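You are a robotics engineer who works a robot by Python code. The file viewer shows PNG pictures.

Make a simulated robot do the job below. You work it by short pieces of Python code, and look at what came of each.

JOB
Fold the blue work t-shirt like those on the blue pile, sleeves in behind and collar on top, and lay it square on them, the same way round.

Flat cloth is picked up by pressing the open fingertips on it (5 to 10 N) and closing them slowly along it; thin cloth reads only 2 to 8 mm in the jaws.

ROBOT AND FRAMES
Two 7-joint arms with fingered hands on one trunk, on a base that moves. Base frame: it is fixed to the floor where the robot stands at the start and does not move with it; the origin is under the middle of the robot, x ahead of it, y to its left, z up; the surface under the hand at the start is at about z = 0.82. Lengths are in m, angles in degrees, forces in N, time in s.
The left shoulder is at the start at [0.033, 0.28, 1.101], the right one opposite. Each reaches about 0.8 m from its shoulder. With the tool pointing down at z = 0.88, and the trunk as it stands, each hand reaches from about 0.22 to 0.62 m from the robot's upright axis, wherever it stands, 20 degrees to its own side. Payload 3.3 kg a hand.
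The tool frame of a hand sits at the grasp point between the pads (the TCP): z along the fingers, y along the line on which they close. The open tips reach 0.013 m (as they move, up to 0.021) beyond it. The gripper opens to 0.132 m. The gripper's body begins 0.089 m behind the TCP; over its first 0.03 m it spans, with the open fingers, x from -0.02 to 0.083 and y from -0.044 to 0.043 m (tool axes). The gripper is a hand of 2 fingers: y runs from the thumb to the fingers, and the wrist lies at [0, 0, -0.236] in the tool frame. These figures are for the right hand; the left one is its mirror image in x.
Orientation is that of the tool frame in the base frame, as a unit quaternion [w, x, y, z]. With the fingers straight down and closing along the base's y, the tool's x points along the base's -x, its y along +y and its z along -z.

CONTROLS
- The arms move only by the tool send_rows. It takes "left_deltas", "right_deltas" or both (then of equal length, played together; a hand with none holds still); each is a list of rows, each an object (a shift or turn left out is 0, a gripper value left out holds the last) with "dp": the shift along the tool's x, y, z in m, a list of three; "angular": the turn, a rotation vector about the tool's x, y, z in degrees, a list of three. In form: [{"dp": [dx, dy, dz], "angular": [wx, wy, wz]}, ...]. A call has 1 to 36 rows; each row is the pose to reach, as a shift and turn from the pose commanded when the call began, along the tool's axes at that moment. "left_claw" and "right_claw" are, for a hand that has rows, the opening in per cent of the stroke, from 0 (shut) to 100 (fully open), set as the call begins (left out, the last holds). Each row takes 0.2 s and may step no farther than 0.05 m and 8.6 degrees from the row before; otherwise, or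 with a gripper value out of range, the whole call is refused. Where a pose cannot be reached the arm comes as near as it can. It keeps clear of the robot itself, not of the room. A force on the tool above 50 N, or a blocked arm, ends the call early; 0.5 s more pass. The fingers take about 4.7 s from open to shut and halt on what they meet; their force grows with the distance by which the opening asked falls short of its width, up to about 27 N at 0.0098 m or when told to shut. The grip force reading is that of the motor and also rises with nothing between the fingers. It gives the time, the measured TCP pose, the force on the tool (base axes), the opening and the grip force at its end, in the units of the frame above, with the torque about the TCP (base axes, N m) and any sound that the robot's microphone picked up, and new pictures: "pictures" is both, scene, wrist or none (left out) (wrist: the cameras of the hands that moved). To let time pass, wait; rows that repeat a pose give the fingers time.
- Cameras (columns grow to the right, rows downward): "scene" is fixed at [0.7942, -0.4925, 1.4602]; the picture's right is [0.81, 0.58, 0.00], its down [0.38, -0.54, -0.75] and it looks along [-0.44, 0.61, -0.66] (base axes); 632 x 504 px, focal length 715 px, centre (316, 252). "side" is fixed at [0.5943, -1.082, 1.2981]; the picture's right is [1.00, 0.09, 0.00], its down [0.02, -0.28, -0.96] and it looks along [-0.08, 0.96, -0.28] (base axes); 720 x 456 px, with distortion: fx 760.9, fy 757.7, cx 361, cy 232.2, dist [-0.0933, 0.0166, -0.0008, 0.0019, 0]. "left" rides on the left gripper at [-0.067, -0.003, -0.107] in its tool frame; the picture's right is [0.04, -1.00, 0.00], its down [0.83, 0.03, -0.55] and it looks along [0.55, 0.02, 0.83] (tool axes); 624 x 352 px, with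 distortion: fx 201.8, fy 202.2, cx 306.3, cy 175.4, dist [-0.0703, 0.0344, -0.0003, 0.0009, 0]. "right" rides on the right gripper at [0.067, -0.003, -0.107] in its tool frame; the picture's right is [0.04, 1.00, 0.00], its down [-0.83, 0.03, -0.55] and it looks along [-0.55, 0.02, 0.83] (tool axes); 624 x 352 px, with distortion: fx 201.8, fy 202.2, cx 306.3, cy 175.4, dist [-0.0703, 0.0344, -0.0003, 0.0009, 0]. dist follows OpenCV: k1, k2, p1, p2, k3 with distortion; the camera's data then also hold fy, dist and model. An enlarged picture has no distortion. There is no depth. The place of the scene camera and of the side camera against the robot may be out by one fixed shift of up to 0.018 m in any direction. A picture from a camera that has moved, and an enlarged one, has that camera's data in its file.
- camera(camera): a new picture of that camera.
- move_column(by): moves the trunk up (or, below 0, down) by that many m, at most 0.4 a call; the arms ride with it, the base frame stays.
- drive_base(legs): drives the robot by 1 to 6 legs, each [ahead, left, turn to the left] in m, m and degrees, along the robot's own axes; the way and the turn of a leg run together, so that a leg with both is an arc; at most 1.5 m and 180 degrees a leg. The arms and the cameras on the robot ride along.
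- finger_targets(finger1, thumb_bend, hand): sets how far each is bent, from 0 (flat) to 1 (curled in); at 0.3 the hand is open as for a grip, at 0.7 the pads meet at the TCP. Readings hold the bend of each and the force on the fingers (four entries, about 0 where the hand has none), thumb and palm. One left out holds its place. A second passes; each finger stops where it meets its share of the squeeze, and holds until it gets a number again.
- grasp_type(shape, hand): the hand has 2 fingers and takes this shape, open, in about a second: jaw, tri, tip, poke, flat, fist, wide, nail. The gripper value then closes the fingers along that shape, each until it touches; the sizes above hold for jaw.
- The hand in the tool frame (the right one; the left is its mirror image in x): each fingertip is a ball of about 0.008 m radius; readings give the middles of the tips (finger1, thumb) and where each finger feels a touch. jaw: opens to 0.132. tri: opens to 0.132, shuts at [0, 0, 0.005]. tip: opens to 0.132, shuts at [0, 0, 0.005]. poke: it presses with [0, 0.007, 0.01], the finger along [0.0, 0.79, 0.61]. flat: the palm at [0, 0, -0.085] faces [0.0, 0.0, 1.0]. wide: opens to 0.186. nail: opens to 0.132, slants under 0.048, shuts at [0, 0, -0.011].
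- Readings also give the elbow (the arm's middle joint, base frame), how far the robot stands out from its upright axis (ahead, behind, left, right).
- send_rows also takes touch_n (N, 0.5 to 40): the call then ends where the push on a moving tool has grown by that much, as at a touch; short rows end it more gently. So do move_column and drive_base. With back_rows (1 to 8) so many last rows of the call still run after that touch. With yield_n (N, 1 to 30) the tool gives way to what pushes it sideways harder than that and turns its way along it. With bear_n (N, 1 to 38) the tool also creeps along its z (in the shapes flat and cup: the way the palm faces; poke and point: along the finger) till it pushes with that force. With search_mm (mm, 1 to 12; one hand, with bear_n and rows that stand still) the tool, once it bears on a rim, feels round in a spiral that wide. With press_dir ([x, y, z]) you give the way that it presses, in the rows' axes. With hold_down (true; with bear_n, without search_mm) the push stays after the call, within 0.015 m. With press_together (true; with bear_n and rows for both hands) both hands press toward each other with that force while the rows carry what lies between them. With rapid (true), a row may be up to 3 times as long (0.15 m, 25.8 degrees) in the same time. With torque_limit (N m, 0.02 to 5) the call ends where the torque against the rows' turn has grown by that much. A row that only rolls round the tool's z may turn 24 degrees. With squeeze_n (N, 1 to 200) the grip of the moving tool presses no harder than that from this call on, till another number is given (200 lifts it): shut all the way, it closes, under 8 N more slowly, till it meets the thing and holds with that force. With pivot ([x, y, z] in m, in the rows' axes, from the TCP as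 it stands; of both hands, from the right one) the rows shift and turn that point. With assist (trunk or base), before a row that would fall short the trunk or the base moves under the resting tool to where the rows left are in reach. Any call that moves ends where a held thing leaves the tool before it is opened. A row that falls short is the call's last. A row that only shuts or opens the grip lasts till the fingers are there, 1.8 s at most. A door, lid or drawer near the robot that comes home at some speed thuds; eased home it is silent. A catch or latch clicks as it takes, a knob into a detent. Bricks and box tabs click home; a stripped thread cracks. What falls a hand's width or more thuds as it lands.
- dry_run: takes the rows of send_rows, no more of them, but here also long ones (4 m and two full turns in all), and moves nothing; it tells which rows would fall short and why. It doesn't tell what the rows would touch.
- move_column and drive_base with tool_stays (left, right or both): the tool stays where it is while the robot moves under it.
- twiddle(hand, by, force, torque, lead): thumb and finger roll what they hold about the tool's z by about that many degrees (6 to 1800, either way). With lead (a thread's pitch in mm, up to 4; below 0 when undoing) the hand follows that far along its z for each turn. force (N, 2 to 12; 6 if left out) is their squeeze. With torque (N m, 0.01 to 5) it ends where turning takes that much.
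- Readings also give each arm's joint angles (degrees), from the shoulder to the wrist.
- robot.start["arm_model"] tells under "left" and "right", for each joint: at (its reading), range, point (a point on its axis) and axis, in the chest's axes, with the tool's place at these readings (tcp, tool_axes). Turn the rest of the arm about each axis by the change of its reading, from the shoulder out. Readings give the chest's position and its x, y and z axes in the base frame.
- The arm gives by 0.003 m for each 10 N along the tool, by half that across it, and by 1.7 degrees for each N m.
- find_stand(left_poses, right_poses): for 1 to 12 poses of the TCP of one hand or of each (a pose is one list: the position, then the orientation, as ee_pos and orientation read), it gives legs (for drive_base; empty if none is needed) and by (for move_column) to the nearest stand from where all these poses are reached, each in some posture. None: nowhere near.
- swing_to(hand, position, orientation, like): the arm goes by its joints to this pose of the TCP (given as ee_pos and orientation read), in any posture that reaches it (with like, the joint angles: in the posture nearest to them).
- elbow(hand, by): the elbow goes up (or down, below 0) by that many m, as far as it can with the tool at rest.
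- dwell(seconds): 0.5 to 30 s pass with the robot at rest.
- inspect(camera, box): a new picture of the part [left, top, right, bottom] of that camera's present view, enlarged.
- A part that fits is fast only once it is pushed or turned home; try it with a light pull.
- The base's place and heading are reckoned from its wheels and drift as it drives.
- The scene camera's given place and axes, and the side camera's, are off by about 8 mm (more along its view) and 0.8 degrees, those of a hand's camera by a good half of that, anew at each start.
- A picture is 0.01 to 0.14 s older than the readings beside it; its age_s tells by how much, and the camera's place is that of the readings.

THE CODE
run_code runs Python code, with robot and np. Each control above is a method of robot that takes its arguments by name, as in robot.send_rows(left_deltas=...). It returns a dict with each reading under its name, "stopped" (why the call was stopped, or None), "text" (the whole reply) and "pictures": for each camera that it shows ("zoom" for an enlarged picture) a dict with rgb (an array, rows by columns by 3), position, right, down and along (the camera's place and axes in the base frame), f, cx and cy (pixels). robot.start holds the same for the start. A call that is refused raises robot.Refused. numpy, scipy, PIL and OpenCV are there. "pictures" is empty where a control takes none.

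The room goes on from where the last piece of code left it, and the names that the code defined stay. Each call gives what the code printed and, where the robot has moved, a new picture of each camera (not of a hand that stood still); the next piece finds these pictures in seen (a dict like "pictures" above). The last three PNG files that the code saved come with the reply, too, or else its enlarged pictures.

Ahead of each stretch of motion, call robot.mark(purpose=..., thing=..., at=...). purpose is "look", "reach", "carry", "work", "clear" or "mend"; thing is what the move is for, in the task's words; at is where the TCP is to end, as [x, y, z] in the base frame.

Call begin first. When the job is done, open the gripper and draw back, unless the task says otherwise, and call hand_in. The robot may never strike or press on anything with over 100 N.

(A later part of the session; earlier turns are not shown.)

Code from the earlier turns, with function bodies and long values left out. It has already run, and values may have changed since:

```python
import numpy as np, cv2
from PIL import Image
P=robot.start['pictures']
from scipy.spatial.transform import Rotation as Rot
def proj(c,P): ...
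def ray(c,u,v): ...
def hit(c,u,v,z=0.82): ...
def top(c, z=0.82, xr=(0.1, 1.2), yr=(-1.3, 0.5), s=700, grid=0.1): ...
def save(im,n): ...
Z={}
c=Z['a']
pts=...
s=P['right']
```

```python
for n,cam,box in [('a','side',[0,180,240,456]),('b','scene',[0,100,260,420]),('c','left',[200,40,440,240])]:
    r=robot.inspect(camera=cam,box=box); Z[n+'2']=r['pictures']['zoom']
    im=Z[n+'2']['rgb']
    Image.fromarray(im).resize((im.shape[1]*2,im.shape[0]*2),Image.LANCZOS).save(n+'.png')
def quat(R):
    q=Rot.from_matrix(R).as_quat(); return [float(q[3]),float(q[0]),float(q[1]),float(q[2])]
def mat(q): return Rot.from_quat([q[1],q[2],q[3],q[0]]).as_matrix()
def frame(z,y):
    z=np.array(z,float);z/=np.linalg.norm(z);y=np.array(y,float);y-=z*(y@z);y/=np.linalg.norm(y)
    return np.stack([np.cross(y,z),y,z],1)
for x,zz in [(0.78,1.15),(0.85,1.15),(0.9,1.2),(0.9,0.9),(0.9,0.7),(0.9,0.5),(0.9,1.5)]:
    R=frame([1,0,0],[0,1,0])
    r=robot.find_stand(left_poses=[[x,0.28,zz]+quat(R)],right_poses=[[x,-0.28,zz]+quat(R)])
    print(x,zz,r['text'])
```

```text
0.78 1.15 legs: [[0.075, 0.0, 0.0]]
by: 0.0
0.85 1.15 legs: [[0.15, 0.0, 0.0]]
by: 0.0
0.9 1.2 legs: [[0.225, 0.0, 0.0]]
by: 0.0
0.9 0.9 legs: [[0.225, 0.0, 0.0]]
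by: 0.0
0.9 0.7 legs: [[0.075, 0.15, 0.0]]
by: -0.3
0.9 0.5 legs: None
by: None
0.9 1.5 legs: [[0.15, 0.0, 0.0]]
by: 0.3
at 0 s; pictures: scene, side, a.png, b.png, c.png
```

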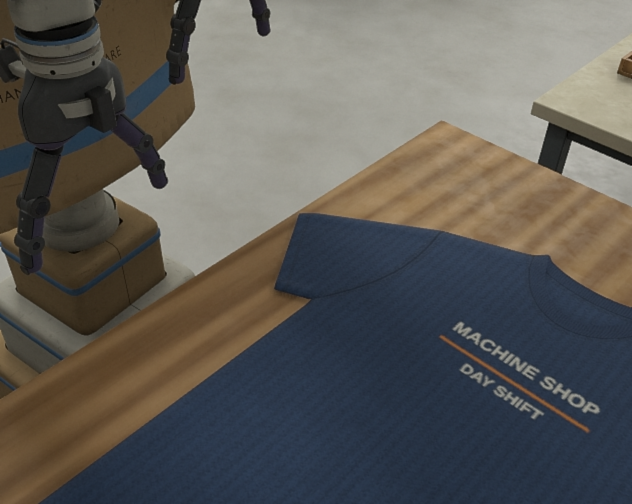

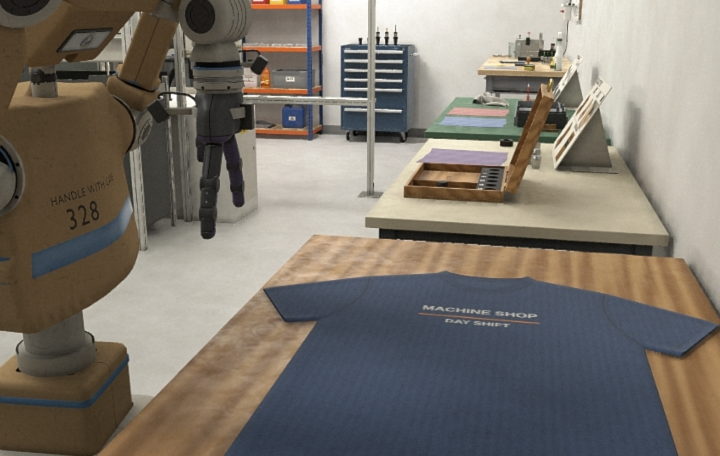

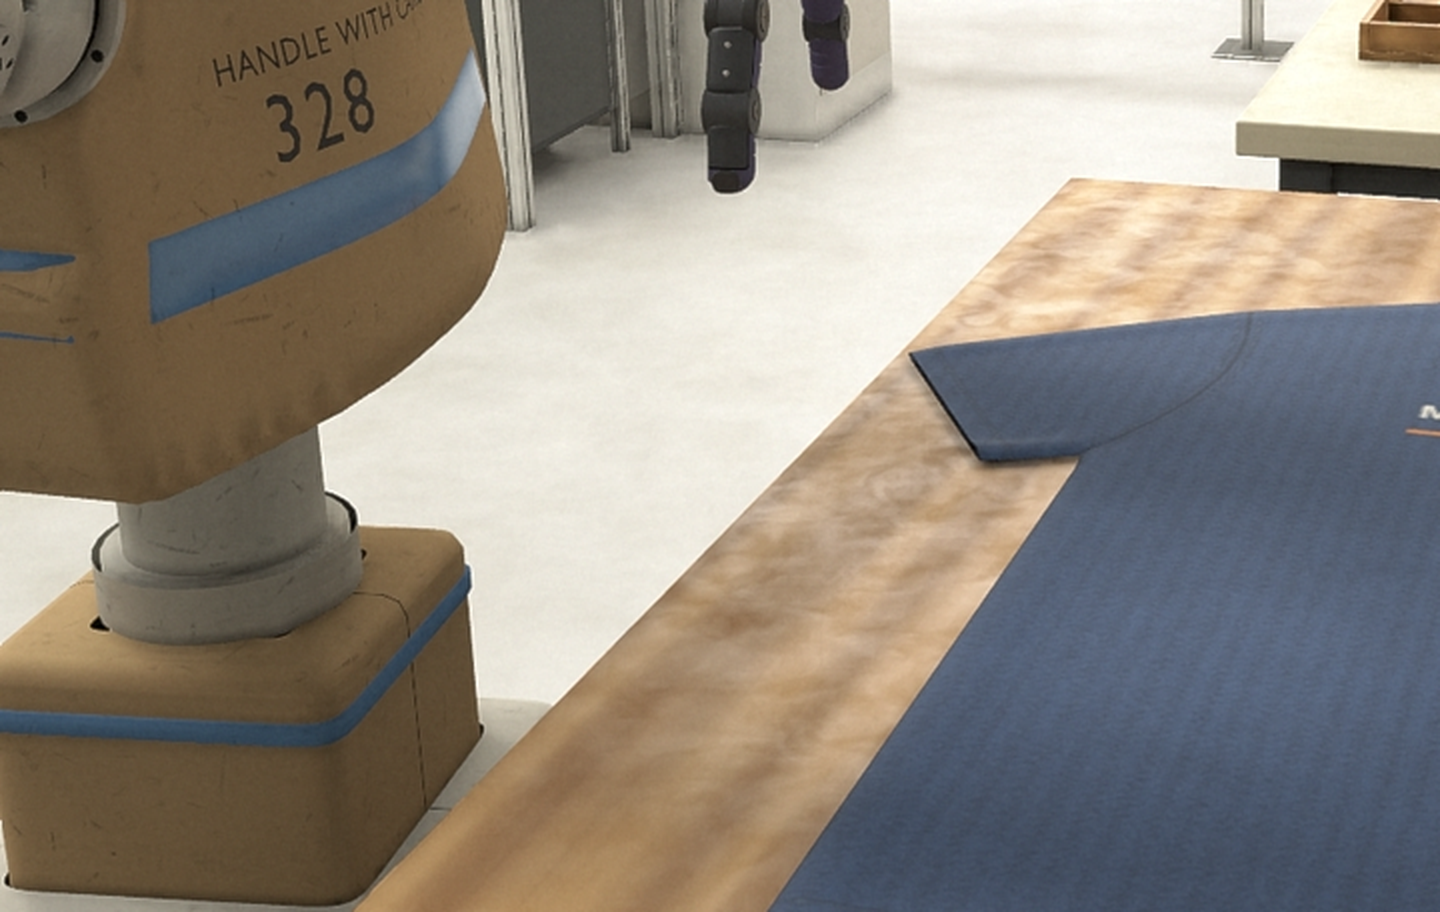

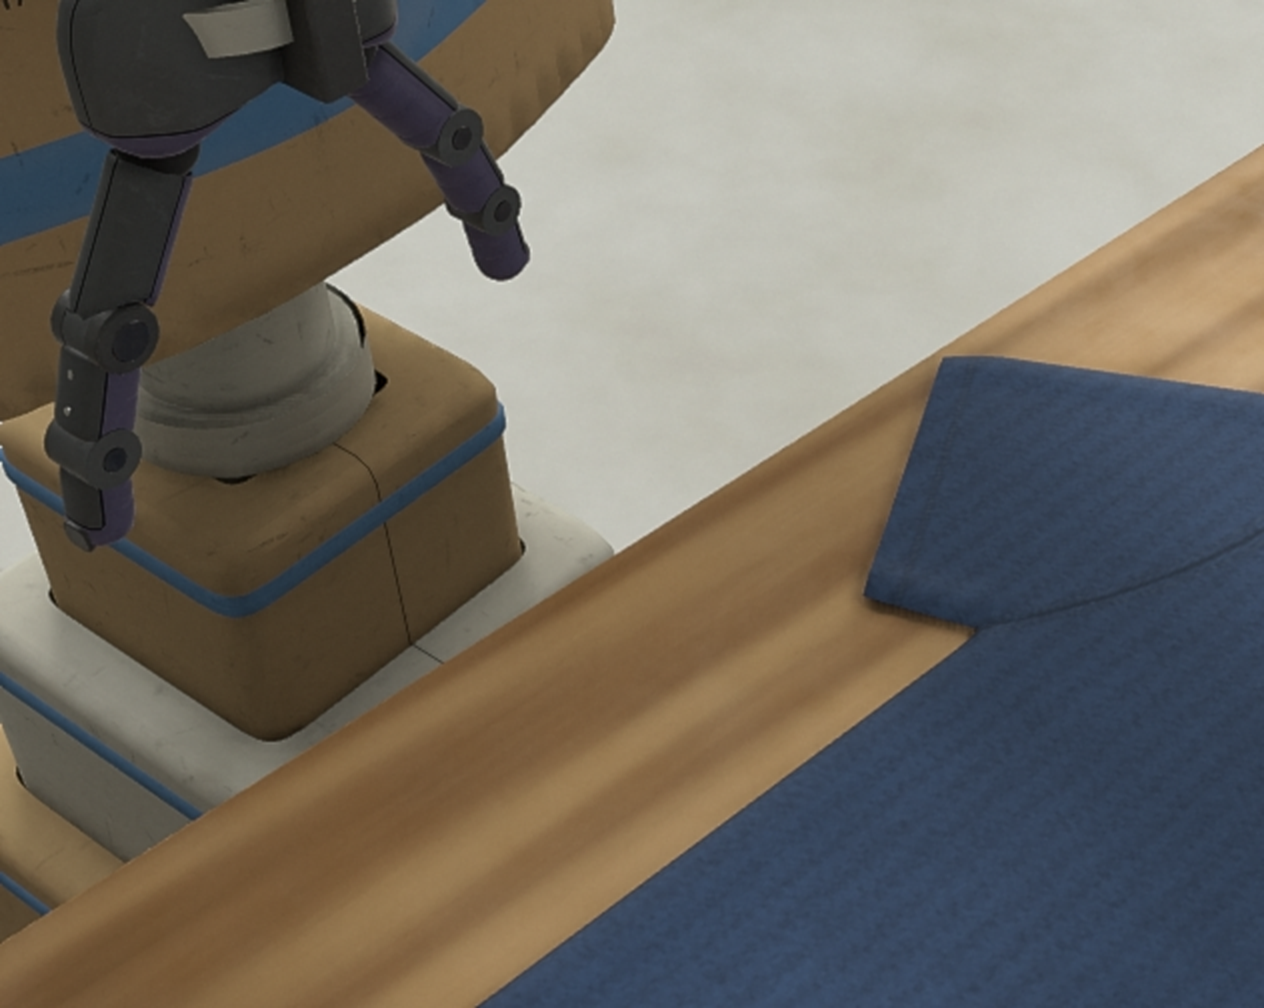

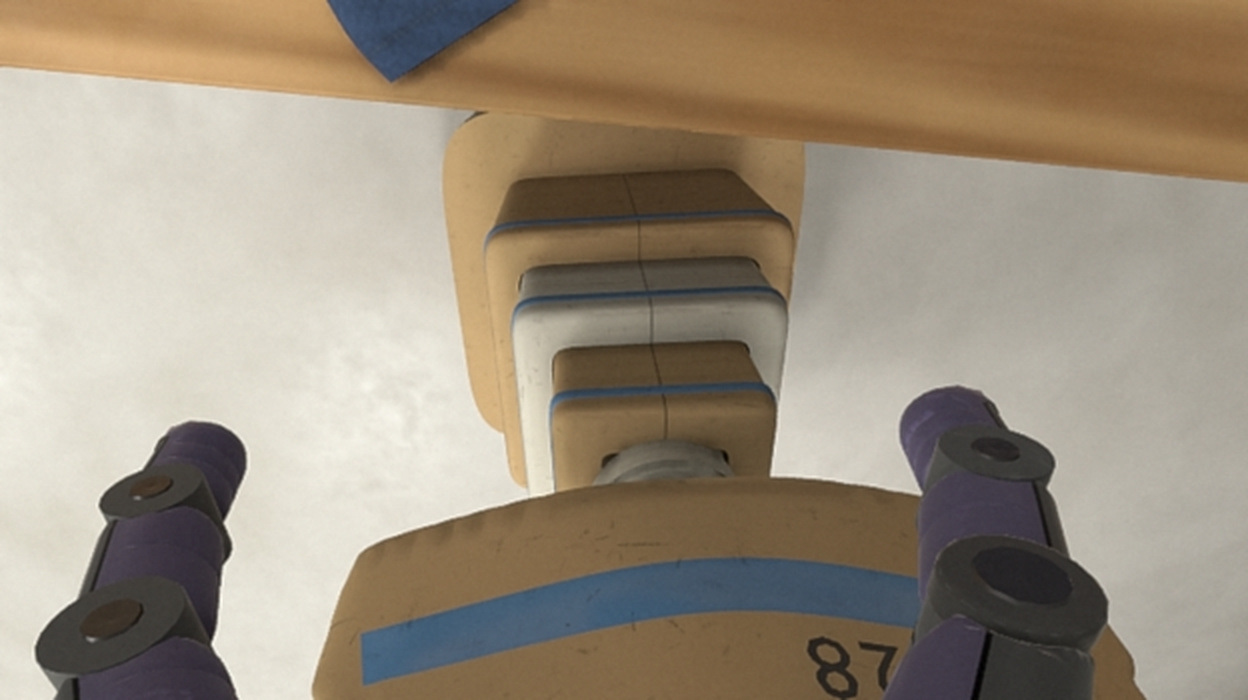

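```python
def tri(obs):
    A=np.zeros((3,3));b=np.zeros(3)
    for c,u,v in obs:
        d=ray(c,u,v);M=np.eye(3)-np.outer(d,d);A+=M;b+=M@c['position']
    p=np.linalg.solve(A,b)
    return p,[float(np.linalg.norm(np.cross(p-c['position'],ray(c,u,v)))) for c,u,v in obs]
a,b,c=Z['a2'],Z['b2'],Z['c2']
print('box1 stripe',tri([(a,204,322),(b,191,255),(c,331,195)]))
print('box1 bottom',tri([(a,213,404),(b,205,322),(c,326,171)]))
print('stripe end chest',tri([(a,237,25),(c,181,316)]))
def hity(c,u,v,y=0):
    d=ray(c,u,v); return c['position']+d*(y-c['position'][1])/d[1]
print('chest front',hity(a,253,110),hity(a,245,140),hity(a,225,165), 'neck', hity(a,161,225),hity(a,180,280))
print('box2 corner stripe (scene, left)',hity(b,100,407,-0.12))
print('chest corner',hity(a,70,250,-0.17))
AM=robot.start['arm_model']
def fk(side,q,full=False):
    m=AM[side]; R=np.eye(3); t=np.zeros(3); pts=[];axs=[]
    for i in range(7):
        p=np.array(m['point'][i]);ax=np.array(m['axis'][i]);ax=ax/np.linalg.norm(ax)
        pts.append(R@p+t);axs.append(R@ax)
        Ri=Rot.from_rotvec(ax*np.radians(q[i]-m['at'][i])).as_matrix()
        t=R@(p-Ri@p)+t;R=R@Ri
    T=R@np.array(m['tcp'])+t; A=R@np.array(m['tool_axes']).T
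    return (T,A,np.array(pts),np.array(axs)) if full else (T,A)
S=robot.start
for s in ('left','right'):
    T,A=fk(s,S[s+'_joint angles']); C=np.array(S['chest axes']).T
    print(s,C@T+S['chest position'],S[s+'_ee_pos']); print(np.round(C@A,3))
    T,A,pts,axs=fk(s,[90,0,0,2,0,0,0],True); print(np.round(pts,3),np.round(T,3),np.round(A,2))
```

```text
box1 stripe (array([ 0.0864578 , -0.00111867,  0.71650923]), [0.001852074438184135, 0.011397966474832757, 0.012762222114275155])
box1 bottom (array([ 0.08724318, -0.00242402,  0.62392337]), [0.0020785523085182105, 0.013327034805285297, 0.014180361048132155])
stripe end chest (array([0.08646826, 0.17463694, 0.9742365 ]), [0.015522177969265758, 0.015522177969265683])
chest front [0.15504745 0.         0.94399843] [0.14441301 0.         0.91315961] [0.12194408 0.         0.88664656] neck [0.04994858 0.         0.82066379] [0.06338641 0.         0.76109879]
box2 corner stripe (scene, left) [ 0.02950213 -0.12        0.57328508]
chest corner [ 0.05223449 -0.17        0.86961926]
left [0.27315596 0.06402055 1.09630081] [0.2767, 0.0635, 1.0944]
[[-1.    -0.002  0.001]
 [-0.002  1.    -0.001]
 [-0.001 -0.001 -1.   ]]
[[0.017 0.215 0.001]
 [0.017 0.281 0.001]
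 [0.104 0.281 0.001]
 [0.308 0.281 0.03 ]
 [0.507 0.281 0.009]
 [0.577 0.281 0.012]
 [0.632 0.281 0.014]] [0.814 0.281 0.021] [[-0.   -0.04  1.  ]
 [ 1.    0.    0.  ]
 [-0.    1.    0.04]]
right [ 0.35430355 -0.1994712   1.05947179] [0.3573, -0.1999, 1.0574]
[[-1.     0.     0.002]
 [ 0.001  1.     0.001]
 [-0.002  0.001 -1.   ]]
[[ 0.017 -0.214  0.001]
 [ 0.017 -0.28   0.001]
 [ 0.104 -0.28   0.001]
 [ 0.308 -0.28   0.03 ]
 [ 0.507 -0.279  0.01 ]
 [ 0.577 -0.279  0.012]
 [ 0.632 -0.279  0.014]] [ 0.814 -0.279  0.021] [[-0.   -0.04  1.  ]
 [ 1.    0.    0.  ]
 [-0.    1.    0.04]]
at 0 s; pictures: none, as the robot has not moved
```

```python
from scipy.spatial.transform import Slerp
from scipy.interpolate import CubicSpline, PchipInterpolator
last=robot.start
def pose(s,r=None):
    r=r or last; return np.array(r[s+'_ee_pos'],float),mat(r[s+'_orientation'])
def rows_from(p0,R0,poses):
    return [{'dp':[float(x) for x in R0.T@(p-p0)],'angular':[float(x) for x in np.degrees(Rot.from_matrix(R0.T@R).as_rotvec())]} for p,R in poses]
def ease(n,ramp=0.3):
    t=np.linspace(0,1,400); v=np.clip(np.minimum(t,1-t)/ramp,0.0,1)+0.08; s=np.cumsum(v); s=(s-s[0])/(s[-1]-s[0])
    return np.interp(np.arange(1,n+1)/n,t,s)
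def path(way,n,knots=None,ramp=0.3):
    Ps=np.array([w[0] for w in way]);Rs=Rot.from_matrix(np.array([w[1] for w in way]))
    if knots is None:
        d=np.linalg.norm(np.diff(Ps,axis=0),axis=1)+1e-4; knots=np.r_[0,np.cumsum(d)]/d.sum()
    knots=np.array(knots,float);knots[-1]=1
    f=PchipInterpolator(knots,Ps);sl=Slerp(knots,Rs);s=np.clip(ease(n,ramp),0,1)
    return [(f(x),sl(x).as_matrix()) for x in s]
def steps(p0,R0,ps):
    a=[(p0,R0)]+ps
    return max(np.linalg.norm(a[i+1][0]-a[i][0]) for i in range(len(ps))),max(np.degrees(Rot.from_matrix(a[i][1].T@a[i+1][1]).magnitude()) for i in range(len(ps)))
def show(r):
    print('t',r['t'],'stopped',r['stopped'])
    for s in ('left','right'):
        if s+'_ee_pos' in r:
            print(s,r[s+'_ee_pos'],'z',np.round(mat(r[s+'_orientation'])[:,2],2),'F',r[s+'_force'],'w',r[s+'_width'],'g',r[s+'_grasp_force'],'tips',r.get(s+'_fingertips'),'q',r.get(s+'_joint angles'))
    print('base',r.get('robot x, y, heading'),'chest',r.get('chest position'),r.get('chest axes',[0])[0])
def go(L=None,R=None,dry=False,**kw):
    global last
    a={}
    if L is not None: a['left_deltas']=rows_from(*pose('left'),L)
    if R is not None: a['right_deltas']=rows_from(*pose('right'),R)
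    if dry:
        r=robot.dry_run(**a); print(r['text']); return r
    r=robot.send_rows(**a,**kw); last={**last,**r}; show(r); return r
ang=np.radians(-6.9)
U=np.array([np.cos(ang),np.sin(ang),0]);V=np.array([-np.sin(ang),np.cos(ang),0]);ZZ=np.array([0,0,1.])
O=np.array([0.621,-0.4245,0])
def W(u,v,z): return O+u*U+v*V+z*ZZ
def Rt(t):  # tilt t degrees, pointing away from the robot
    t=np.radians(t); return frame(np.sin(t)*U-np.cos(t)*ZZ,-np.cos(t)*U-np.sin(t)*ZZ)
vL,vR=0.635,0.02
prof=[(-0.14,0.88,0),(-0.14,0.84,0),(-0.12,1.1,25),(-0.16,1.38,60),(-0.05,1.25,60),(0.11,1.10,60),(-0.05,0.98,55),(-0.18,0.84,45)]
go([(W(u,vL,z),Rt(t)) for u,z,t in prof],[(W(u,vR,z),Rt(t)) for u,z,t in prof],dry=True)
for c in ('right','scene','side'):
    pass
im=top(P['scene'],z=0.823,xr=(0.25,0.85),yr=(-0.45,0.35),s=1400,grid=0.05)
def mk(im,p,xr,yr,s,col=(255,0,0)): cv2.circle(im,(int((yr[1]-p[1])*s),int((xr[1]-p[0])*s)),5,col,2)
for u in (-0.178,-0.14,-0.102):
    mk(im,W(u,vL,0),(0.25,0.85),(-0.45,0.35),1400);mk(im,W(u,vR,0),(0.25,0.85),(-0.45,0.35),1400)
save(im,'t1.png')
```

```text
left hand would fall short: row 1, 2, 6 (row 1: joint 3 at its end (1 is at the shoulder); short by 0.02 m and 4.0 degrees; another posture of the arm reaches the last pose; with assist the robot looks for a place from which the rows are in reach)
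right hand would fall short: row 4 (row 4: joint 1, 5 at its end (1 is at the shoulder); short by 0.09 m and 11.0 degrees; another posture of the arm reaches the last pose; with assist the robot looks for a place from which the rows are in reach)
left fingertips at the last pose, as now bent (base frame): [[0.47, 0.234, 0.785], [0.574, 0.221, 0.891]]
right fingertips at the last pose, as now bent (base frame): [[0.395, -0.376, 0.785], [0.499, -0.389, 0.89]]
at 0 s; pictures: scene, side, t1.png
```

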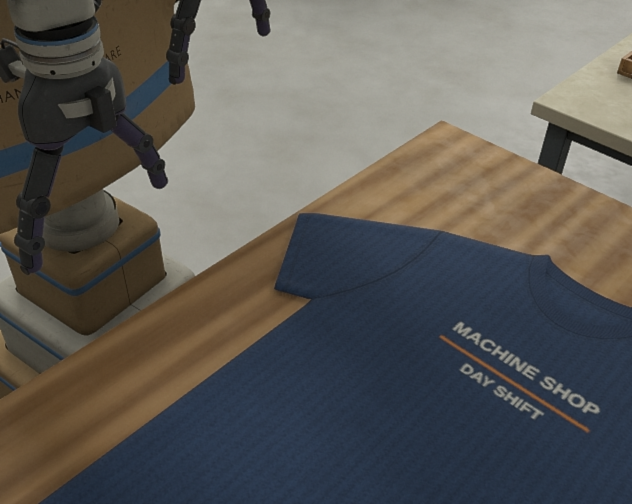

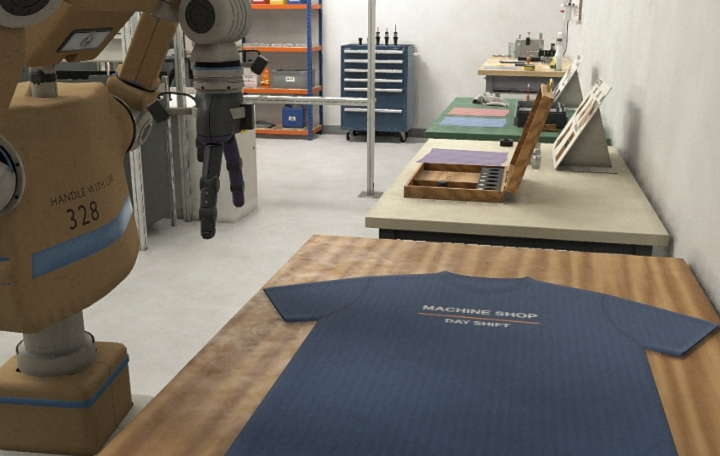

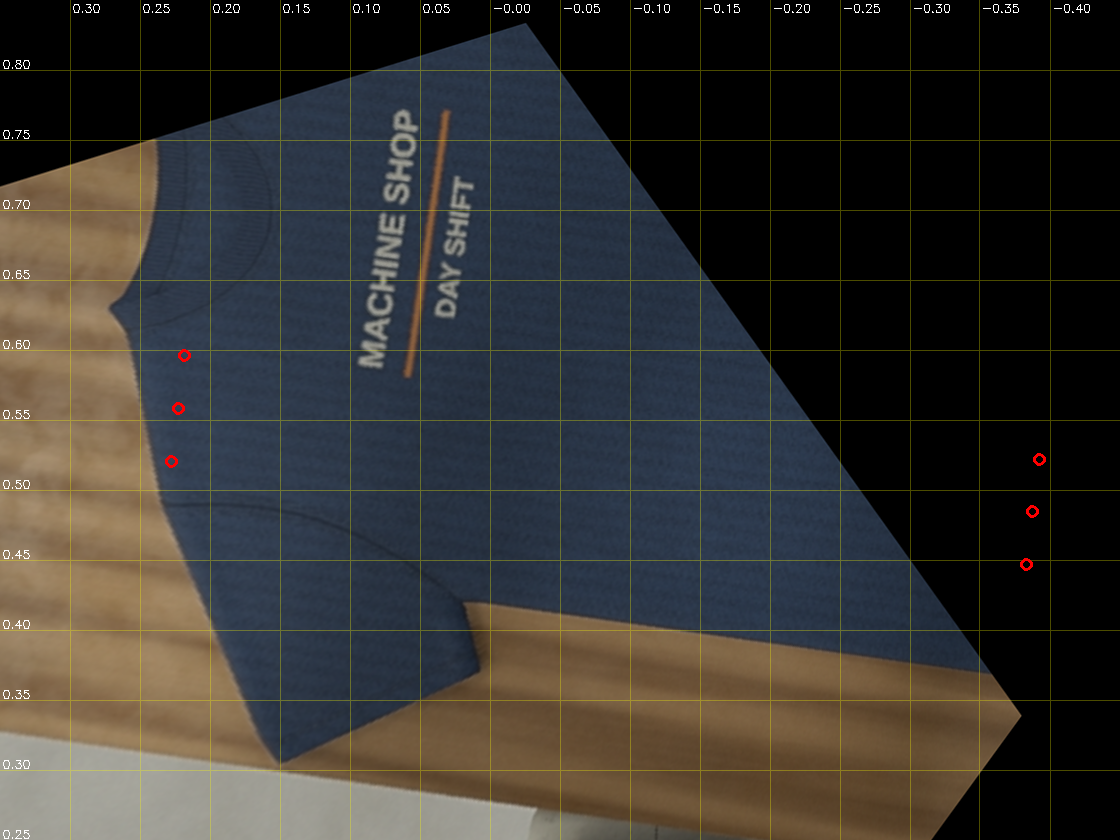

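```python
from scipy.optimize import least_squares
def rodr(a,t):
    K=np.array([[0,-a[2],a[1]],[a[2],0,-a[0]],[-a[1],a[0],0]]);return np.eye(3)+np.sin(t)*K+(1-np.cos(t))*K@K
MM={s:dict(p=np.array(AM[s]['point']),a=np.array(AM[s]['axis'])/np.linalg.norm(AM[s]['axis'],axis=1)[:,None],at=np.array(AM[s]['at']),rg=np.array(AM[s]['range']),tcp=np.array(AM[s]['tcp']),ax=np.array(AM[s]['tool_axes']).T) for s in AM}
def fkj(s,q):
    m=MM[s];R=np.eye(3);t=np.zeros(3);pts=np.zeros((7,3));axs=np.zeros((7,3))
    for i in range(7):
        p=m['p'][i];pts[i]=R@p+t;axs[i]=R@m['a'][i]
        Ri=rodr(m['a'][i],np.radians(q[i]-m['at'][i]));t=R@(p-Ri@p)+t;R=R@Ri
    T=R@m['tcp']+t
    return T,R@m['ax'],pts,axs
def logR(R):
    w=np.array([R[2,1]-R[1,2],R[0,2]-R[2,0],R[1,0]-R[0,1]])/2;n=np.linalg.norm(w);c=(np.trace(R)-1)/2
    return w if n<1e-9 else w/n*np.arctan2(n,c)
def chest(bx=0.0047,by=-0.0003,h=-0.2,dz=0,pitch=3.6):
    Rz=rodr([0,0,1],np.radians(h));return np.array([bx,by,1.1011+dz])+Rz@np.array([0.0112+0.0035,0,-0.002]),Rz@rodr([0,1,0],np.radians(pitch))
def ik(s,p,R,q0,ch,margin=3,it=60,center=0.0):
    pc=ch[1].T@(p-ch[0]);Rc=ch[1].T@R;rg=MM[s]['rg'];lo=rg[:,0]+margin;hi=rg[:,1]-margin
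    q=np.clip(np.array(q0,float),lo,hi);mid=(lo+hi)/2;hw=(hi-lo)/2
    for k in range(it):
        T,A,pts,axs=fkj(s,q);e=np.r_[pc-T,0.25*logR(Rc@A.T)]
        if np.linalg.norm(e)<3e-4 and (center==0 or k>12):break
        J=np.vstack([np.cross(axs,T-pts).T,0.25*axs.T]);act=np.ones(7,bool)
        for _ in range(3):
            Ja=J*act;Jp=Ja.T@np.linalg.inv(Ja@Ja.T+4e-4*np.eye(6))
            dq=Jp@e
            if center and k<it-15:
                g=-center*((q-mid)/hw)**5*act;dq=dq+g-Jp@(Ja@g)
            dq=np.degrees(dq);bad=((q<=lo+1e-6)&(dq<0))|((q>=hi-1e-6)&(dq>0))
            if not (bad&act).any():break
            act&=~bad
        n=np.abs(dq).max();dq*=min(1,12/max(n,1e-9));q=np.clip(q+dq,lo,hi)
    T,A,pts,axs=fkj(s,q)
    return q,np.linalg.norm(pc-T),np.degrees(np.linalg.norm(logR(Rc@A.T))),ch[1]@pts[3]+ch[0]
def track(s,poses,q0,ch,verbose=True,center=0.3):
    q=q0;worst=0
    for p,R in poses:
        q,ep,er,el=ik(s,p,R,q,ch,center=center);worst=max(worst,ep+np.radians(er)*0.25)
        if verbose:print(s,np.round(p,2),np.round(q).astype(int),'%.3f %.1f'%(ep,er),'elbow',np.round(el,2))
    return worst,q
for ch in [chest(),chest(0.04,-0.02,-7)]:
    for s,v in (('left',vL),('right',vR)):
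        track(s,[(W(u,v,z),Rt(t)) for u,z,t in prof],S[s+'_joint angles'],ch)
    print()
```

```text
left [0.56 0.22 0.88] [ 111   -4 -144   33  -70   55  -57] 0.005 1.6 elbow [0.32 0.24 1.17]
left [0.56 0.22 0.84] [ 106   -4 -144   31  -67   52  -56] 0.003 1.0 elbow [0.32 0.24 1.14]
left [0.58 0.22 1.1 ] [ 139    6 -130   49  -72   42  -53] 0.000 0.1 elbow [0.25 0.29 1.29]
left [0.54 0.23 1.38] [ 162    9 -116   42  -76   29  -59] 0.000 0.1 elbow [0.16 0.3  1.36]
left [0.65 0.21 1.25] [137  17 -96  54 -68  -1 -57] 0.000 0.0 elbow [0.25 0.34 1.29]
left [0.81 0.19 1.1 ] [ 110   -6 -144    9  -25   28  -38] 0.019 2.5 elbow [0.32 0.23 1.16]
left [0.65 0.21 0.98] [109  -2 -77   5 -66 -11 -94] 0.056 15.4 elbow [0.31 0.24 1.18]
left [0.52 0.23 0.84] [ 98  -1 -75   5 -78 -14 -94] 0.097 27.5 elbow [0.33 0.25 1.13]
right [ 0.48 -0.39  0.88] [ 120   31 -130   66  -77   31  -53] 0.000 0.0 elbow [ 0.28 -0.41  1.2 ]
right [ 0.48 -0.39  0.84] [ 114   33 -125   66  -75   25  -52] 0.000 0.0 elbow [ 0.28 -0.42  1.17]
right [ 0.5  -0.39  1.1 ] [ 150   34 -128   75  -81   28  -49] 0.000 0.0 elbow [ 0.19 -0.42  1.3 ]
right [ 0.46 -0.39  1.38] [ 167   11 -144   30  -81   47  -72] 0.028 3.4 elbow [ 0.14 -0.32  1.37]
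right [ 0.57 -0.4   1.25] [ 148   42 -103   76  -77   -5  -52] 0.000 0.0 elbow [ 0.18 -0.46  1.29]
right [ 0.73 -0.42  1.1 ] [114  32 -94  43 -50 -11 -76] 0.000 0.0 elbow [ 0.28 -0.41  1.19]
right [ 0.57 -0.4   0.98] [105  62 -88 108 -63 -33 -46] 0.000 0.0 elbow [ 0.19 -0.52  1.13]
right [ 0.44 -0.38  0.84] [ 86  72 -89 133 -64 -46 -34] 0.000 0.0 elbow [ 0.15 -0.55  1.08]

left [0.56 0.22 0.88] [ 120   23 -127   71  -74   32  -45] 0.000 0.0 elbow [0.37 0.32 1.21]
left [0.56 0.22 0.84] [ 114   25 -124   71  -73   26  -45] 0.000 0.0 elbow [0.38 0.32 1.18]
left [0.58 0.22 1.1 ] [ 149   27 -124   80  -77   30  -42] 0.000 0.0 elbow [0.28 0.35 1.31]
left [0.54 0.23 1.38] [ 167   29 -107   67  -81   15  -51] 0.025 3.8 elbow [0.2  0.36 1.35]
left [0.65 0.21 1.25] [ 147   35 -102   80  -74   -2  -44] 0.000 0.0 elbow [0.28 0.38 1.3 ]
left [0.81 0.19 1.1 ] [114  24 -94  48 -51 -13 -69] 0.000 0.0 elbow [0.37 0.32 1.2 ]
left [0.65 0.21 0.98] [110  50 -95 111 -64 -34 -36] 0.000 0.0 elbow [0.33 0.43 1.16]
left [0.52 0.23 0.84] [ 100   56 -106  135  -68  -49  -17] 0.000 0.0 elbow [0.32 0.46 1.11]
right [ 0.48 -0.39  0.88] [ 120   24 -127   70  -74   32  -47] 0.000 0.0 elbow [ 0.28 -0.43  1.21]
right [ 0.48 -0.39  0.84] [ 114   25 -124   71  -73   26  -47] 0.000 0.0 elbow [ 0.28 -0.44  1.18]
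right [ 0.5  -0.39  1.1 ] [ 149   28 -124   79  -77   30  -43] 0.000 0.0 elbow [ 0.19 -0.44  1.31]
right [ 0.46 -0.39  1.38] [ 167   29 -108   67  -81   16  -53] 0.024 3.6 elbow [ 0.11 -0.43  1.35]
right [ 0.57 -0.4   1.25] [ 147   36 -102   80  -74   -2  -46] 0.000 0.0 elbow [ 0.17 -0.47  1.3 ]
right [ 0.73 -0.42  1.1 ] [114  25 -94  48 -51 -12 -70] 0.000 0.0 elbow [ 0.28 -0.43  1.2 ]
right [ 0.57 -0.4   0.98] [109  52 -93 111 -63 -34 -39] 0.000 0.0 elbow [ 0.21 -0.53  1.15]
right [ 0.44 -0.38  0.84] [  97   59 -102  135  -67  -48  -22] 0.000 0.0 elbow [ 0.18 -0.56  1.1 ]
at 0 s; pictures: none, as the robot has not moved
```

```python
rng=np.random.default_rng(0)
def sols(s,p,R,ch,n=25):
    out=[];rg=MM[s]['rg']
    for i in range(n):
        q0=rng.uniform(rg[:,0],rg[:,1]);q,ep,er,el=ik(s,p,R,q0,ch,it=80,center=0.3)
        if ep<0.002 and er<0.5 and all(np.abs(q-o[0]).max()>25 for o in out): out.append((q,el))
    return out
import time
t0=time.time()
ch=chest(0.03,-0.02,-7)
for u,z,t in [prof[1],prof[3],prof[5],prof[7]]:
    print(u,z,t)
    for q,el in sols('left',W(u,vL,z),Rt(t),ch): print('  ',np.round(q).astype(int),np.round(el,2))
print(time.time()-t0)
```

```text
-0.14 0.84 0
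   [ 113   22 -124   66  -73   27  -48] [0.37 0.31 1.18]
   [117 -15 134  71  62  34  35] [0.36 0.17 1.2 ]
-0.16 1.38 60
0.11 1.1 60
   [ 119   20 -109   45  -45   -3  -61] [0.36 0.3  1.21]
   [112 -16  88  40  52 -17  73] [0.36 0.17 1.19]
   [ 89 -11  23  46  41 -60 125] [0.38 0.18 1.1 ]
   [101 -15  53  39  53 -40  97] [0.37 0.17 1.15]
   [102  21 -55  39 -54 -34 -98] [0.38 0.3  1.16]
-0.18 0.84 45
   [  98   56 -103  133  -67  -48  -21] [0.31 0.46 1.11]
   [-54 137  35 133 -39 -46 -17] [0.32 0.42 1.2 ]
1.667741060256958
at 0 s; pictures: none, as the robot has not moved
```

```python
prof=[(-0.14,0.88,0),(-0.14,0.835,0),(-0.14,0.95,10),(-0.145,1.1,35),(-0.15,1.25,62),(-0.16,1.36,82),(-0.03,1.23,72),(0.12,1.10,68),(-0.02,0.98,55),(-0.16,0.85,42)]
for ch in [chest(0.04,-0.02,-7)]:
    for s,v in (('left',vL),):
        track(s,[(W(u,v,z),Rt(t)) for u,z,t in prof],S[s+'_joint angles'],ch)
```

```text
left [0.56 0.22 0.88] [ 120   23 -127   71  -74   32  -45] 0.000 0.0 elbow [0.37 0.32 1.21]
left [0.56 0.22 0.84] [ 113   25 -123   71  -72   25  -45] 0.000 0.0 elbow [0.38 0.32 1.18]
left [0.56 0.22 0.95] [ 132   30 -123   85  -74   26  -38] 0.000 0.0 elbow [0.34 0.35 1.25]
left [0.55 0.22 1.1 ] [ 151   40 -114  103  -77   15  -28] 0.000 0.0 elbow [0.26 0.4  1.3 ]
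left [0.55 0.22 1.25] [ 161   44 -102  108  -81    1  -26] 0.000 0.0 elbow [0.22 0.43 1.31]
left [0.54 0.23 1.36] [163  46 -93 107 -81 -12 -30] 0.000 0.0 elbow [0.21 0.43 1.31]
left [0.67 0.21 1.23] [135  44 -91  96 -69 -24 -42] 0.000 0.0 elbow [0.3  0.41 1.25]
left [0.82 0.19 1.1 ] [108  30 -88  59 -42 -24 -73] 0.000 0.0 elbow [0.38 0.34 1.17]
left [0.68 0.21 0.98] [104  48 -88 102 -62 -34 -45] 0.000 0.1 elbow [0.34 0.42 1.14]
left [0.54 0.23 0.85] [ 103   54 -105  129  -68  -40  -20] 0.000 0.0 elbow [0.32 0.45 1.12]
at 0 s; pictures: none, as the robot has not moved
```

```python
robot.mark(purpose='reach',thing='blue work t-shirt',at=W(-0.14,vL,0.835).round(3).tolist())
r=robot.drive_base(legs=[[0.035,-0.018,-6.8]]); last={**last,**r}; show(r)
go([(W(u,vL,z),Rt(t)) for u,z,t in prof],[(W(u,vR,z),Rt(t)) for u,z,t in prof],dry=True)
```

```text
t 1.6 stopped None
left [0.3159, 0.0087, 1.0946] z [-0.  0. -1.] F [-0.1, 0.2, 0.1] w 0.1318 g 0.1 tips [[-0.0008, 0.074, 0.0045], [-0.0003, -0.075, 0.0053]] q [159.0, 2.1, -103.3, 94.5, -72.1, 64.4, -84.8]
right [0.3639, -0.2625, 1.0575] z [-0.  0. -1.] F [-0.2, 0.1, 0.3] w 0.1318 g 0.0 tips [[0.0003, 0.0737, 0.0055], [0.0001, -0.0739, 0.0054]] q [155.0, 17.4, -122.2, 99.0, -73.4, 55.5, 72.6]
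base [0.0325, -0.0225, -7.1] chest [0.0494, -0.0233, 1.1011] [0.9907, -0.121, -0.0626]
every row is in reach
left fingertips at the last pose, as now bent (base frame): [[0.487, 0.232, 0.798], [0.596, 0.218, 0.897]]
right fingertips at the last pose, as now bent (base frame): [[0.413, -0.379, 0.798], [0.522, -0.392, 0.897]]
at 2 s; pictures: scene, right, left, side
```

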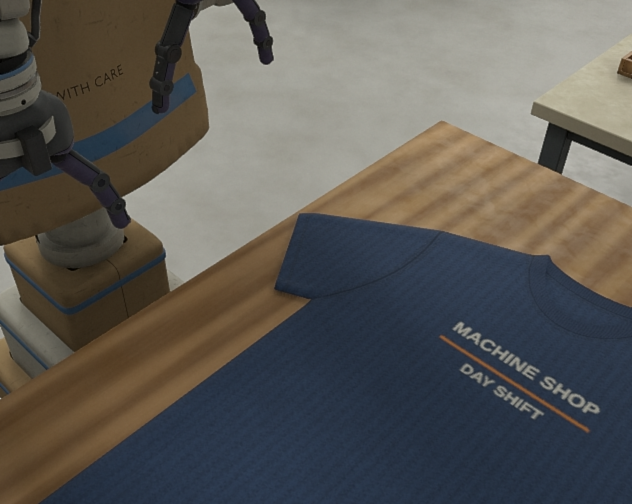

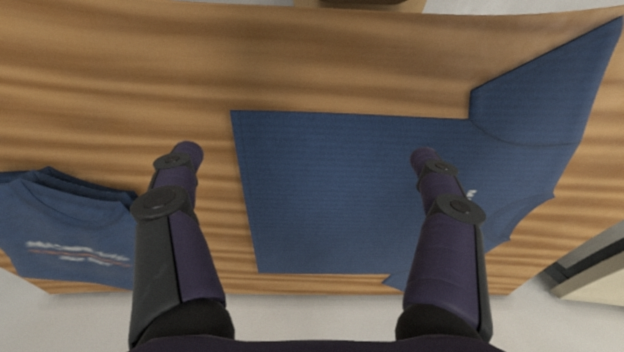

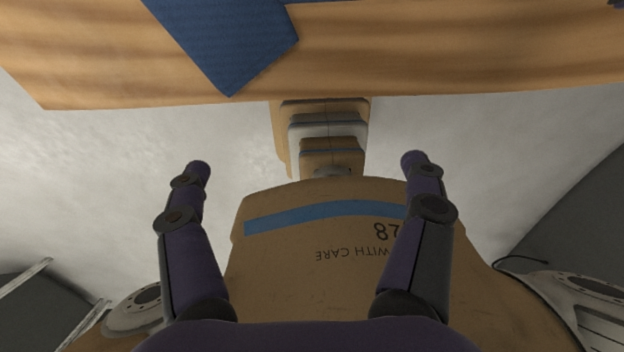

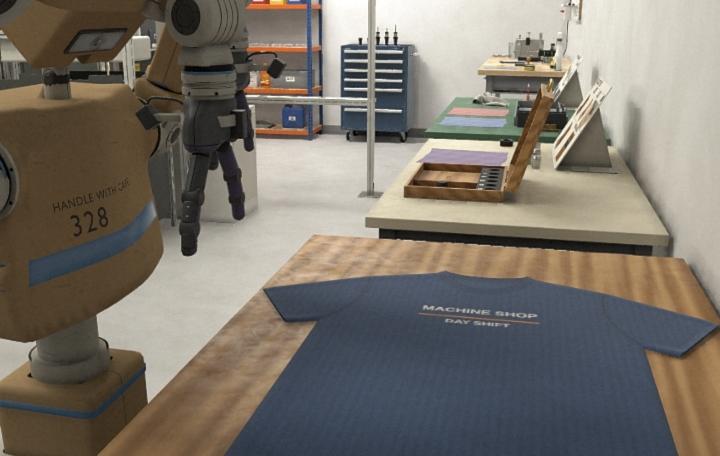

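```python
P1=dict(seen)
r=robot.inspect(camera='right',box=[0,145,140,300]); Z['p2']=r['pictures']['zoom']
def big(c,n,k=2):
    im=c['rgb'];Image.fromarray(im).resize((im.shape[1]*k,im.shape[0]*k),Image.LANCZOS).save(n)
big(Z['p2'],'a.png')
save(top(Z['p2'],z=0.87,xr=(0.35,1.0),yr=(-1.2,-0.5),s=1200,grid=0.05),'t1.png')
save(top(P1['right'],z=0.823,xr=(0.15,1.1),yr=(-0.6,0.5),s=1000,grid=0.05),'t2.png')
```

```text
at 2 s; pictures: a.png, t1.png, t2.png
```

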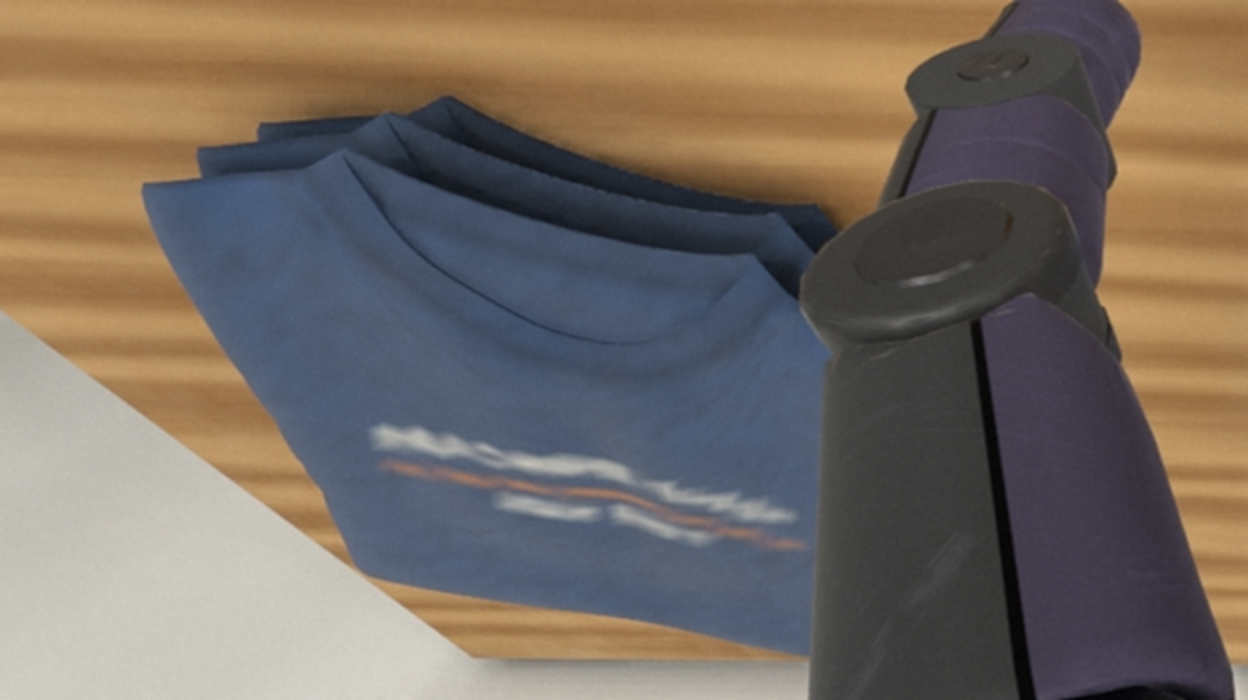

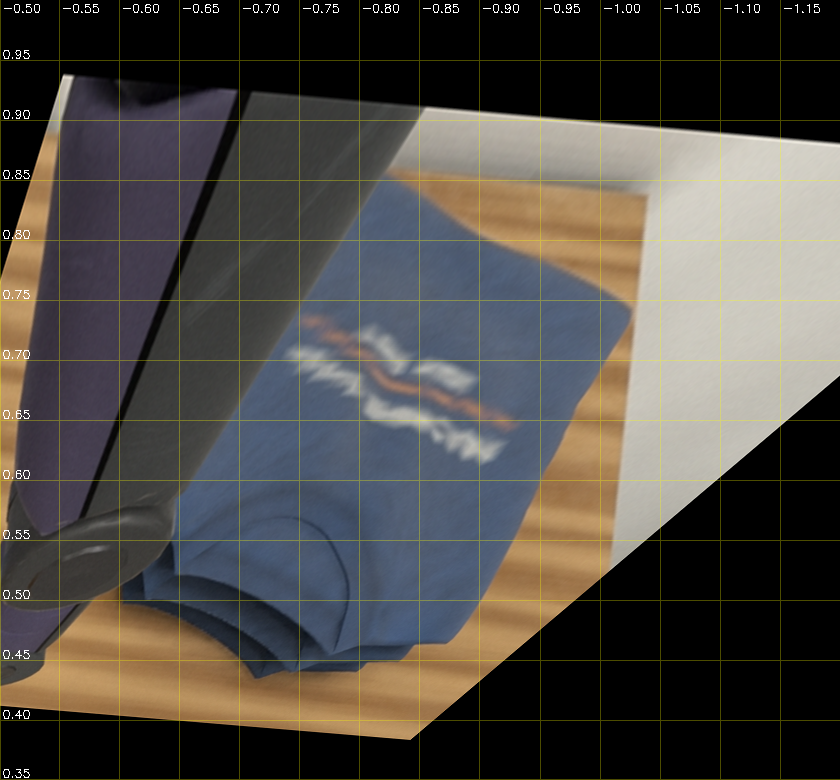

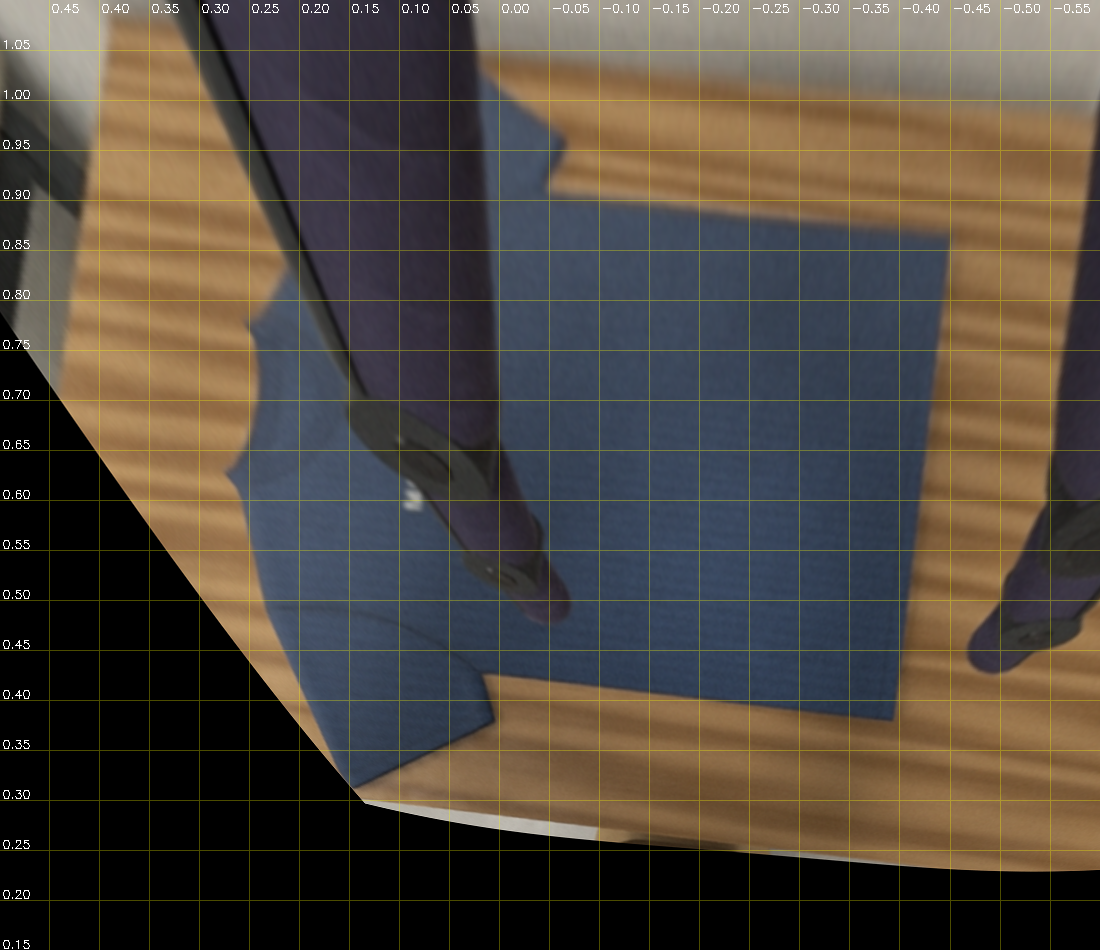

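```python
c1,c2=Z['a'],Z['p2']
for k,a,b in [('collarL',(525,187),(753,255)),('collarR',(5,22),(345,149)),('lineL',(585,522),(806,546)),('lineR',(42,392),(379,465)),('collarL2',(567,143),(777,213)),('collarL3',(622,138),(817,204)),('tab',(180,622),(473,657))]:
    print(k,tri([(c1,a[0]/2,a[1]/2),(c2,b[0]/2,b[1]/2)]))
print('shR',hit(c2,143/2,185/2,0.867),hit(c2,198/2,149/2,0.848),hit(c2,260/2,124/2,0.83))
print('shL',hit(c1,712/2,335/2,0.867),hit(c1,747/2,291/2,0.848),hit(c1,780/2,278/2,0.83))
print('botR',hit(c2,365/2,572/2,0.87),'botL',hit(c1,685/2,655/2,0.87))
robot.mark(purpose='reach',thing='blue work t-shirt',at=W(-0.14,vL,0.835).round(3).tolist())
L=path([pose('left'),(W(-0.15,vL-0.02,0.94),Rot.from_euler('z',-12,degrees=True).as_matrix()@Rt(0)),(W(-0.14,vL,0.875),Rt(0))],16,knots=[0,0.82,1])
R=path([pose('right'),(W(-0.145,vR+0.01,0.92),Rot.from_euler('z',-12,degrees=True).as_matrix()@Rt(0)),(W(-0.14,vR,0.875),Rt(0))],16,knots=[0,0.82,1])
print(steps(*pose('left'),L),steps(*pose('right'),R))
r=go(L,R,left_claw=48,right_claw=48)
```

```text
collarL (array([ 0.51009887, -0.62604526,  0.88473484]), [0.0005826755194740777, 0.0005826755194740646])
collarR (array([ 0.44203025, -0.73200772,  0.89427647]), [0.00023846912223760323, 0.00023846912223761526])
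lineL (array([ 0.6962809 , -0.70637349,  0.89598995]), [0.00017338423166650722, 0.00017338423166671276])
lineR (array([ 0.60346504, -0.85095773,  0.9051715 ]), [0.00013501065579594204, 0.00013501065579578128])
collarL2 (array([ 0.50812493, -0.63547354,  0.85864275]), [0.00035891242603570115, 0.0003589124260357154])
collarL3 (array([ 0.51491177, -0.63222785,  0.8441793 ]), [0.00018710508029708402, 0.00018710508029699498])
tab (array([ 0.85983189, -1.0719043 ,  0.8578034 ]), [0.00014797991911035219, 0.0001479799191106142])
shR [ 0.46639286 -0.87934224  0.867     ] [ 0.46140191 -0.87651139  0.848     ] [ 0.46056383 -0.87132652  0.83      ]
shL [ 0.60186344 -0.6234998   0.867     ] [ 0.59343094 -0.62004465  0.848     ] [ 0.60185561 -0.62420808  0.83      ]
botR [ 0.73846656 -1.02470244  0.87      ] botL [ 0.86269169 -0.77526479  0.87      ]
(np.float64(0.04012717409133087), np.float64(8.229762412628954)) (np.float64(0.024592751578254243), np.float64(8.241835701098251))
t 5.9 stopped None
left [0.5582, 0.2228, 0.8761] z [-0. -0. -1.] F [0.2, -0.1, 0.0] w 0.0628 g 0.1 tips [[0.0003, 0.0389, 0.0051], [-0.0001, -0.0398, 0.0045]] q [122.1, 22.4, -131.7, 72.8, -68.8, 33.7, -42.8]
right [0.4835, -0.3875, 0.8761] z [-0. -0. -1.] F [-0.5, 0.3, 0.1] w 0.0628 g 0.1 tips [[0.0008, 0.0384, 0.0056], [-0.0004, -0.04, 0.0048]] q [121.6, 22.8, -130.9, 72.1, -70.2, 33.2, -44.2]
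base [0.0324, -0.0225, -7.1] chest [0.0514, -0.0229, 1.1012] [0.9906, -0.1209, -0.0643]
at 6 s; pictures: scene, right, left, side
```

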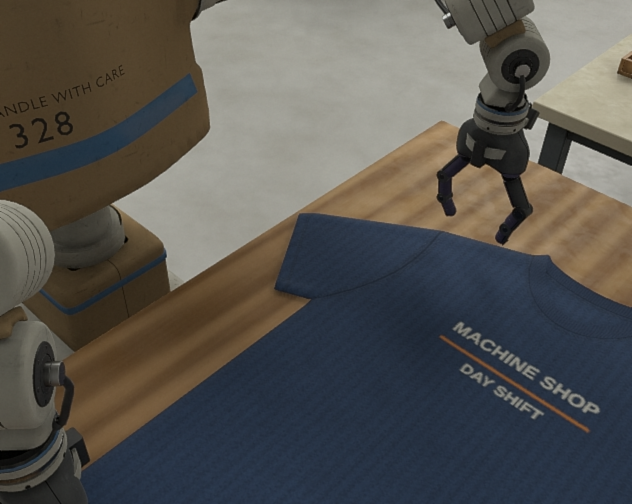

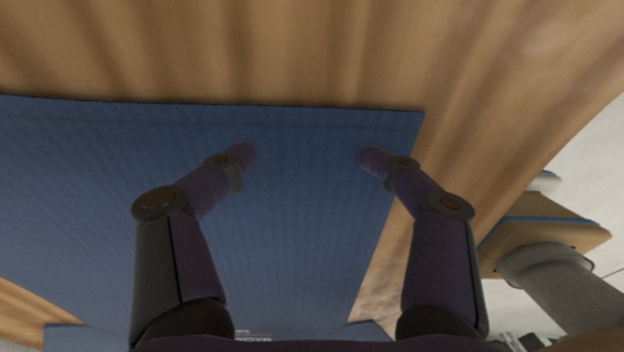

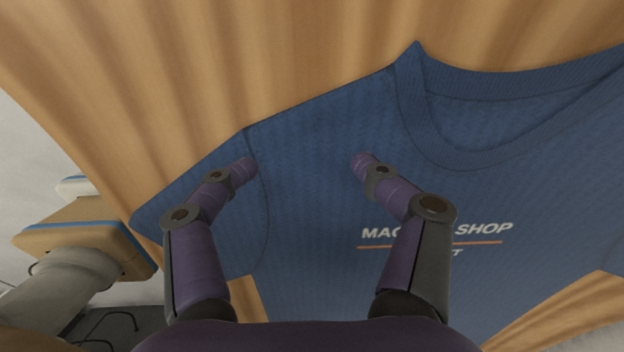

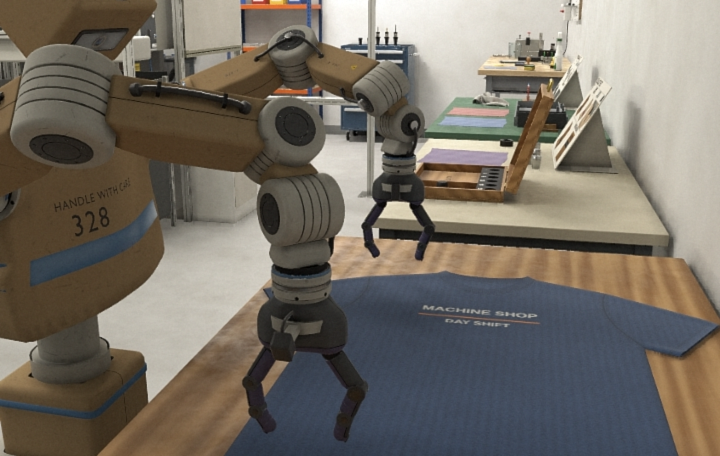

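```python
P2=dict(seen)
def uv(p): d=np.asarray(p)-O; return np.round([d@U,d@V,p[2]],4)
c=P2['right']
for k,(a,b) in {'hemN':(424,111),'hem mid':(306,106),'hem far':(100,101),'side':(375,255)}.items(): print(k,uv(hit(c,a,b,0.823)))
c=P2['left']
for k,(a,b) in {'shoulder':(244,127),'mid':(330,90),'collarbase':(394,62),'collartip':(416,40),'lineA':(357,248),'lineB':(502,242),'pit':(253,274)}.items(): print(k,uv(hit(c,a,b,0.823)))
print(tri([(P2['right'],424,111),(P1['right'],231,110)]))
print(tri([(P2['left'],416,40),(P1['right'],555,196),]))
print(tri([(P2['left'],416,40),(P['scene'],549,255),]))
print(uv(pose('left')[0]),uv(pose('right')[0]))
```

```text
hemN [-0.2345 -0.0057  0.823 ]
hem mid [-0.1403 -0.0052  0.823 ]
hem far [ 0.0211 -0.0043  0.823 ]
side [-0.2379  0.1812  0.823 ]
shoulder [-0.1914  0.6458  0.823 ]
mid [-0.1206  0.6717  0.823 ]
collarbase [-0.0756  0.6893  0.823 ]
collartip [-0.0631  0.7021  0.823 ]
lineA [-0.0816  0.4822  0.823 ]
lineB [0.1039 0.4834 0.823 ]
pit [-0.2261  0.427   0.823 ]
(array([ 0.38169007, -0.39676044,  0.81052208]), [0.0016666265915959908, 0.0016666265915960196])
(array([0.63614747, 0.28211609, 0.8200626 ]), [0.007475645216683601, 0.007475645216683623])
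(array([0.63599545, 0.27718408, 0.82362213]), [0.006607775300184065, 0.006607775300184141])
[-0.1401  0.6351  0.8761] [-0.1409  0.0202  0.8761]
at 6 s; pictures: none, as the robot has not moved
```

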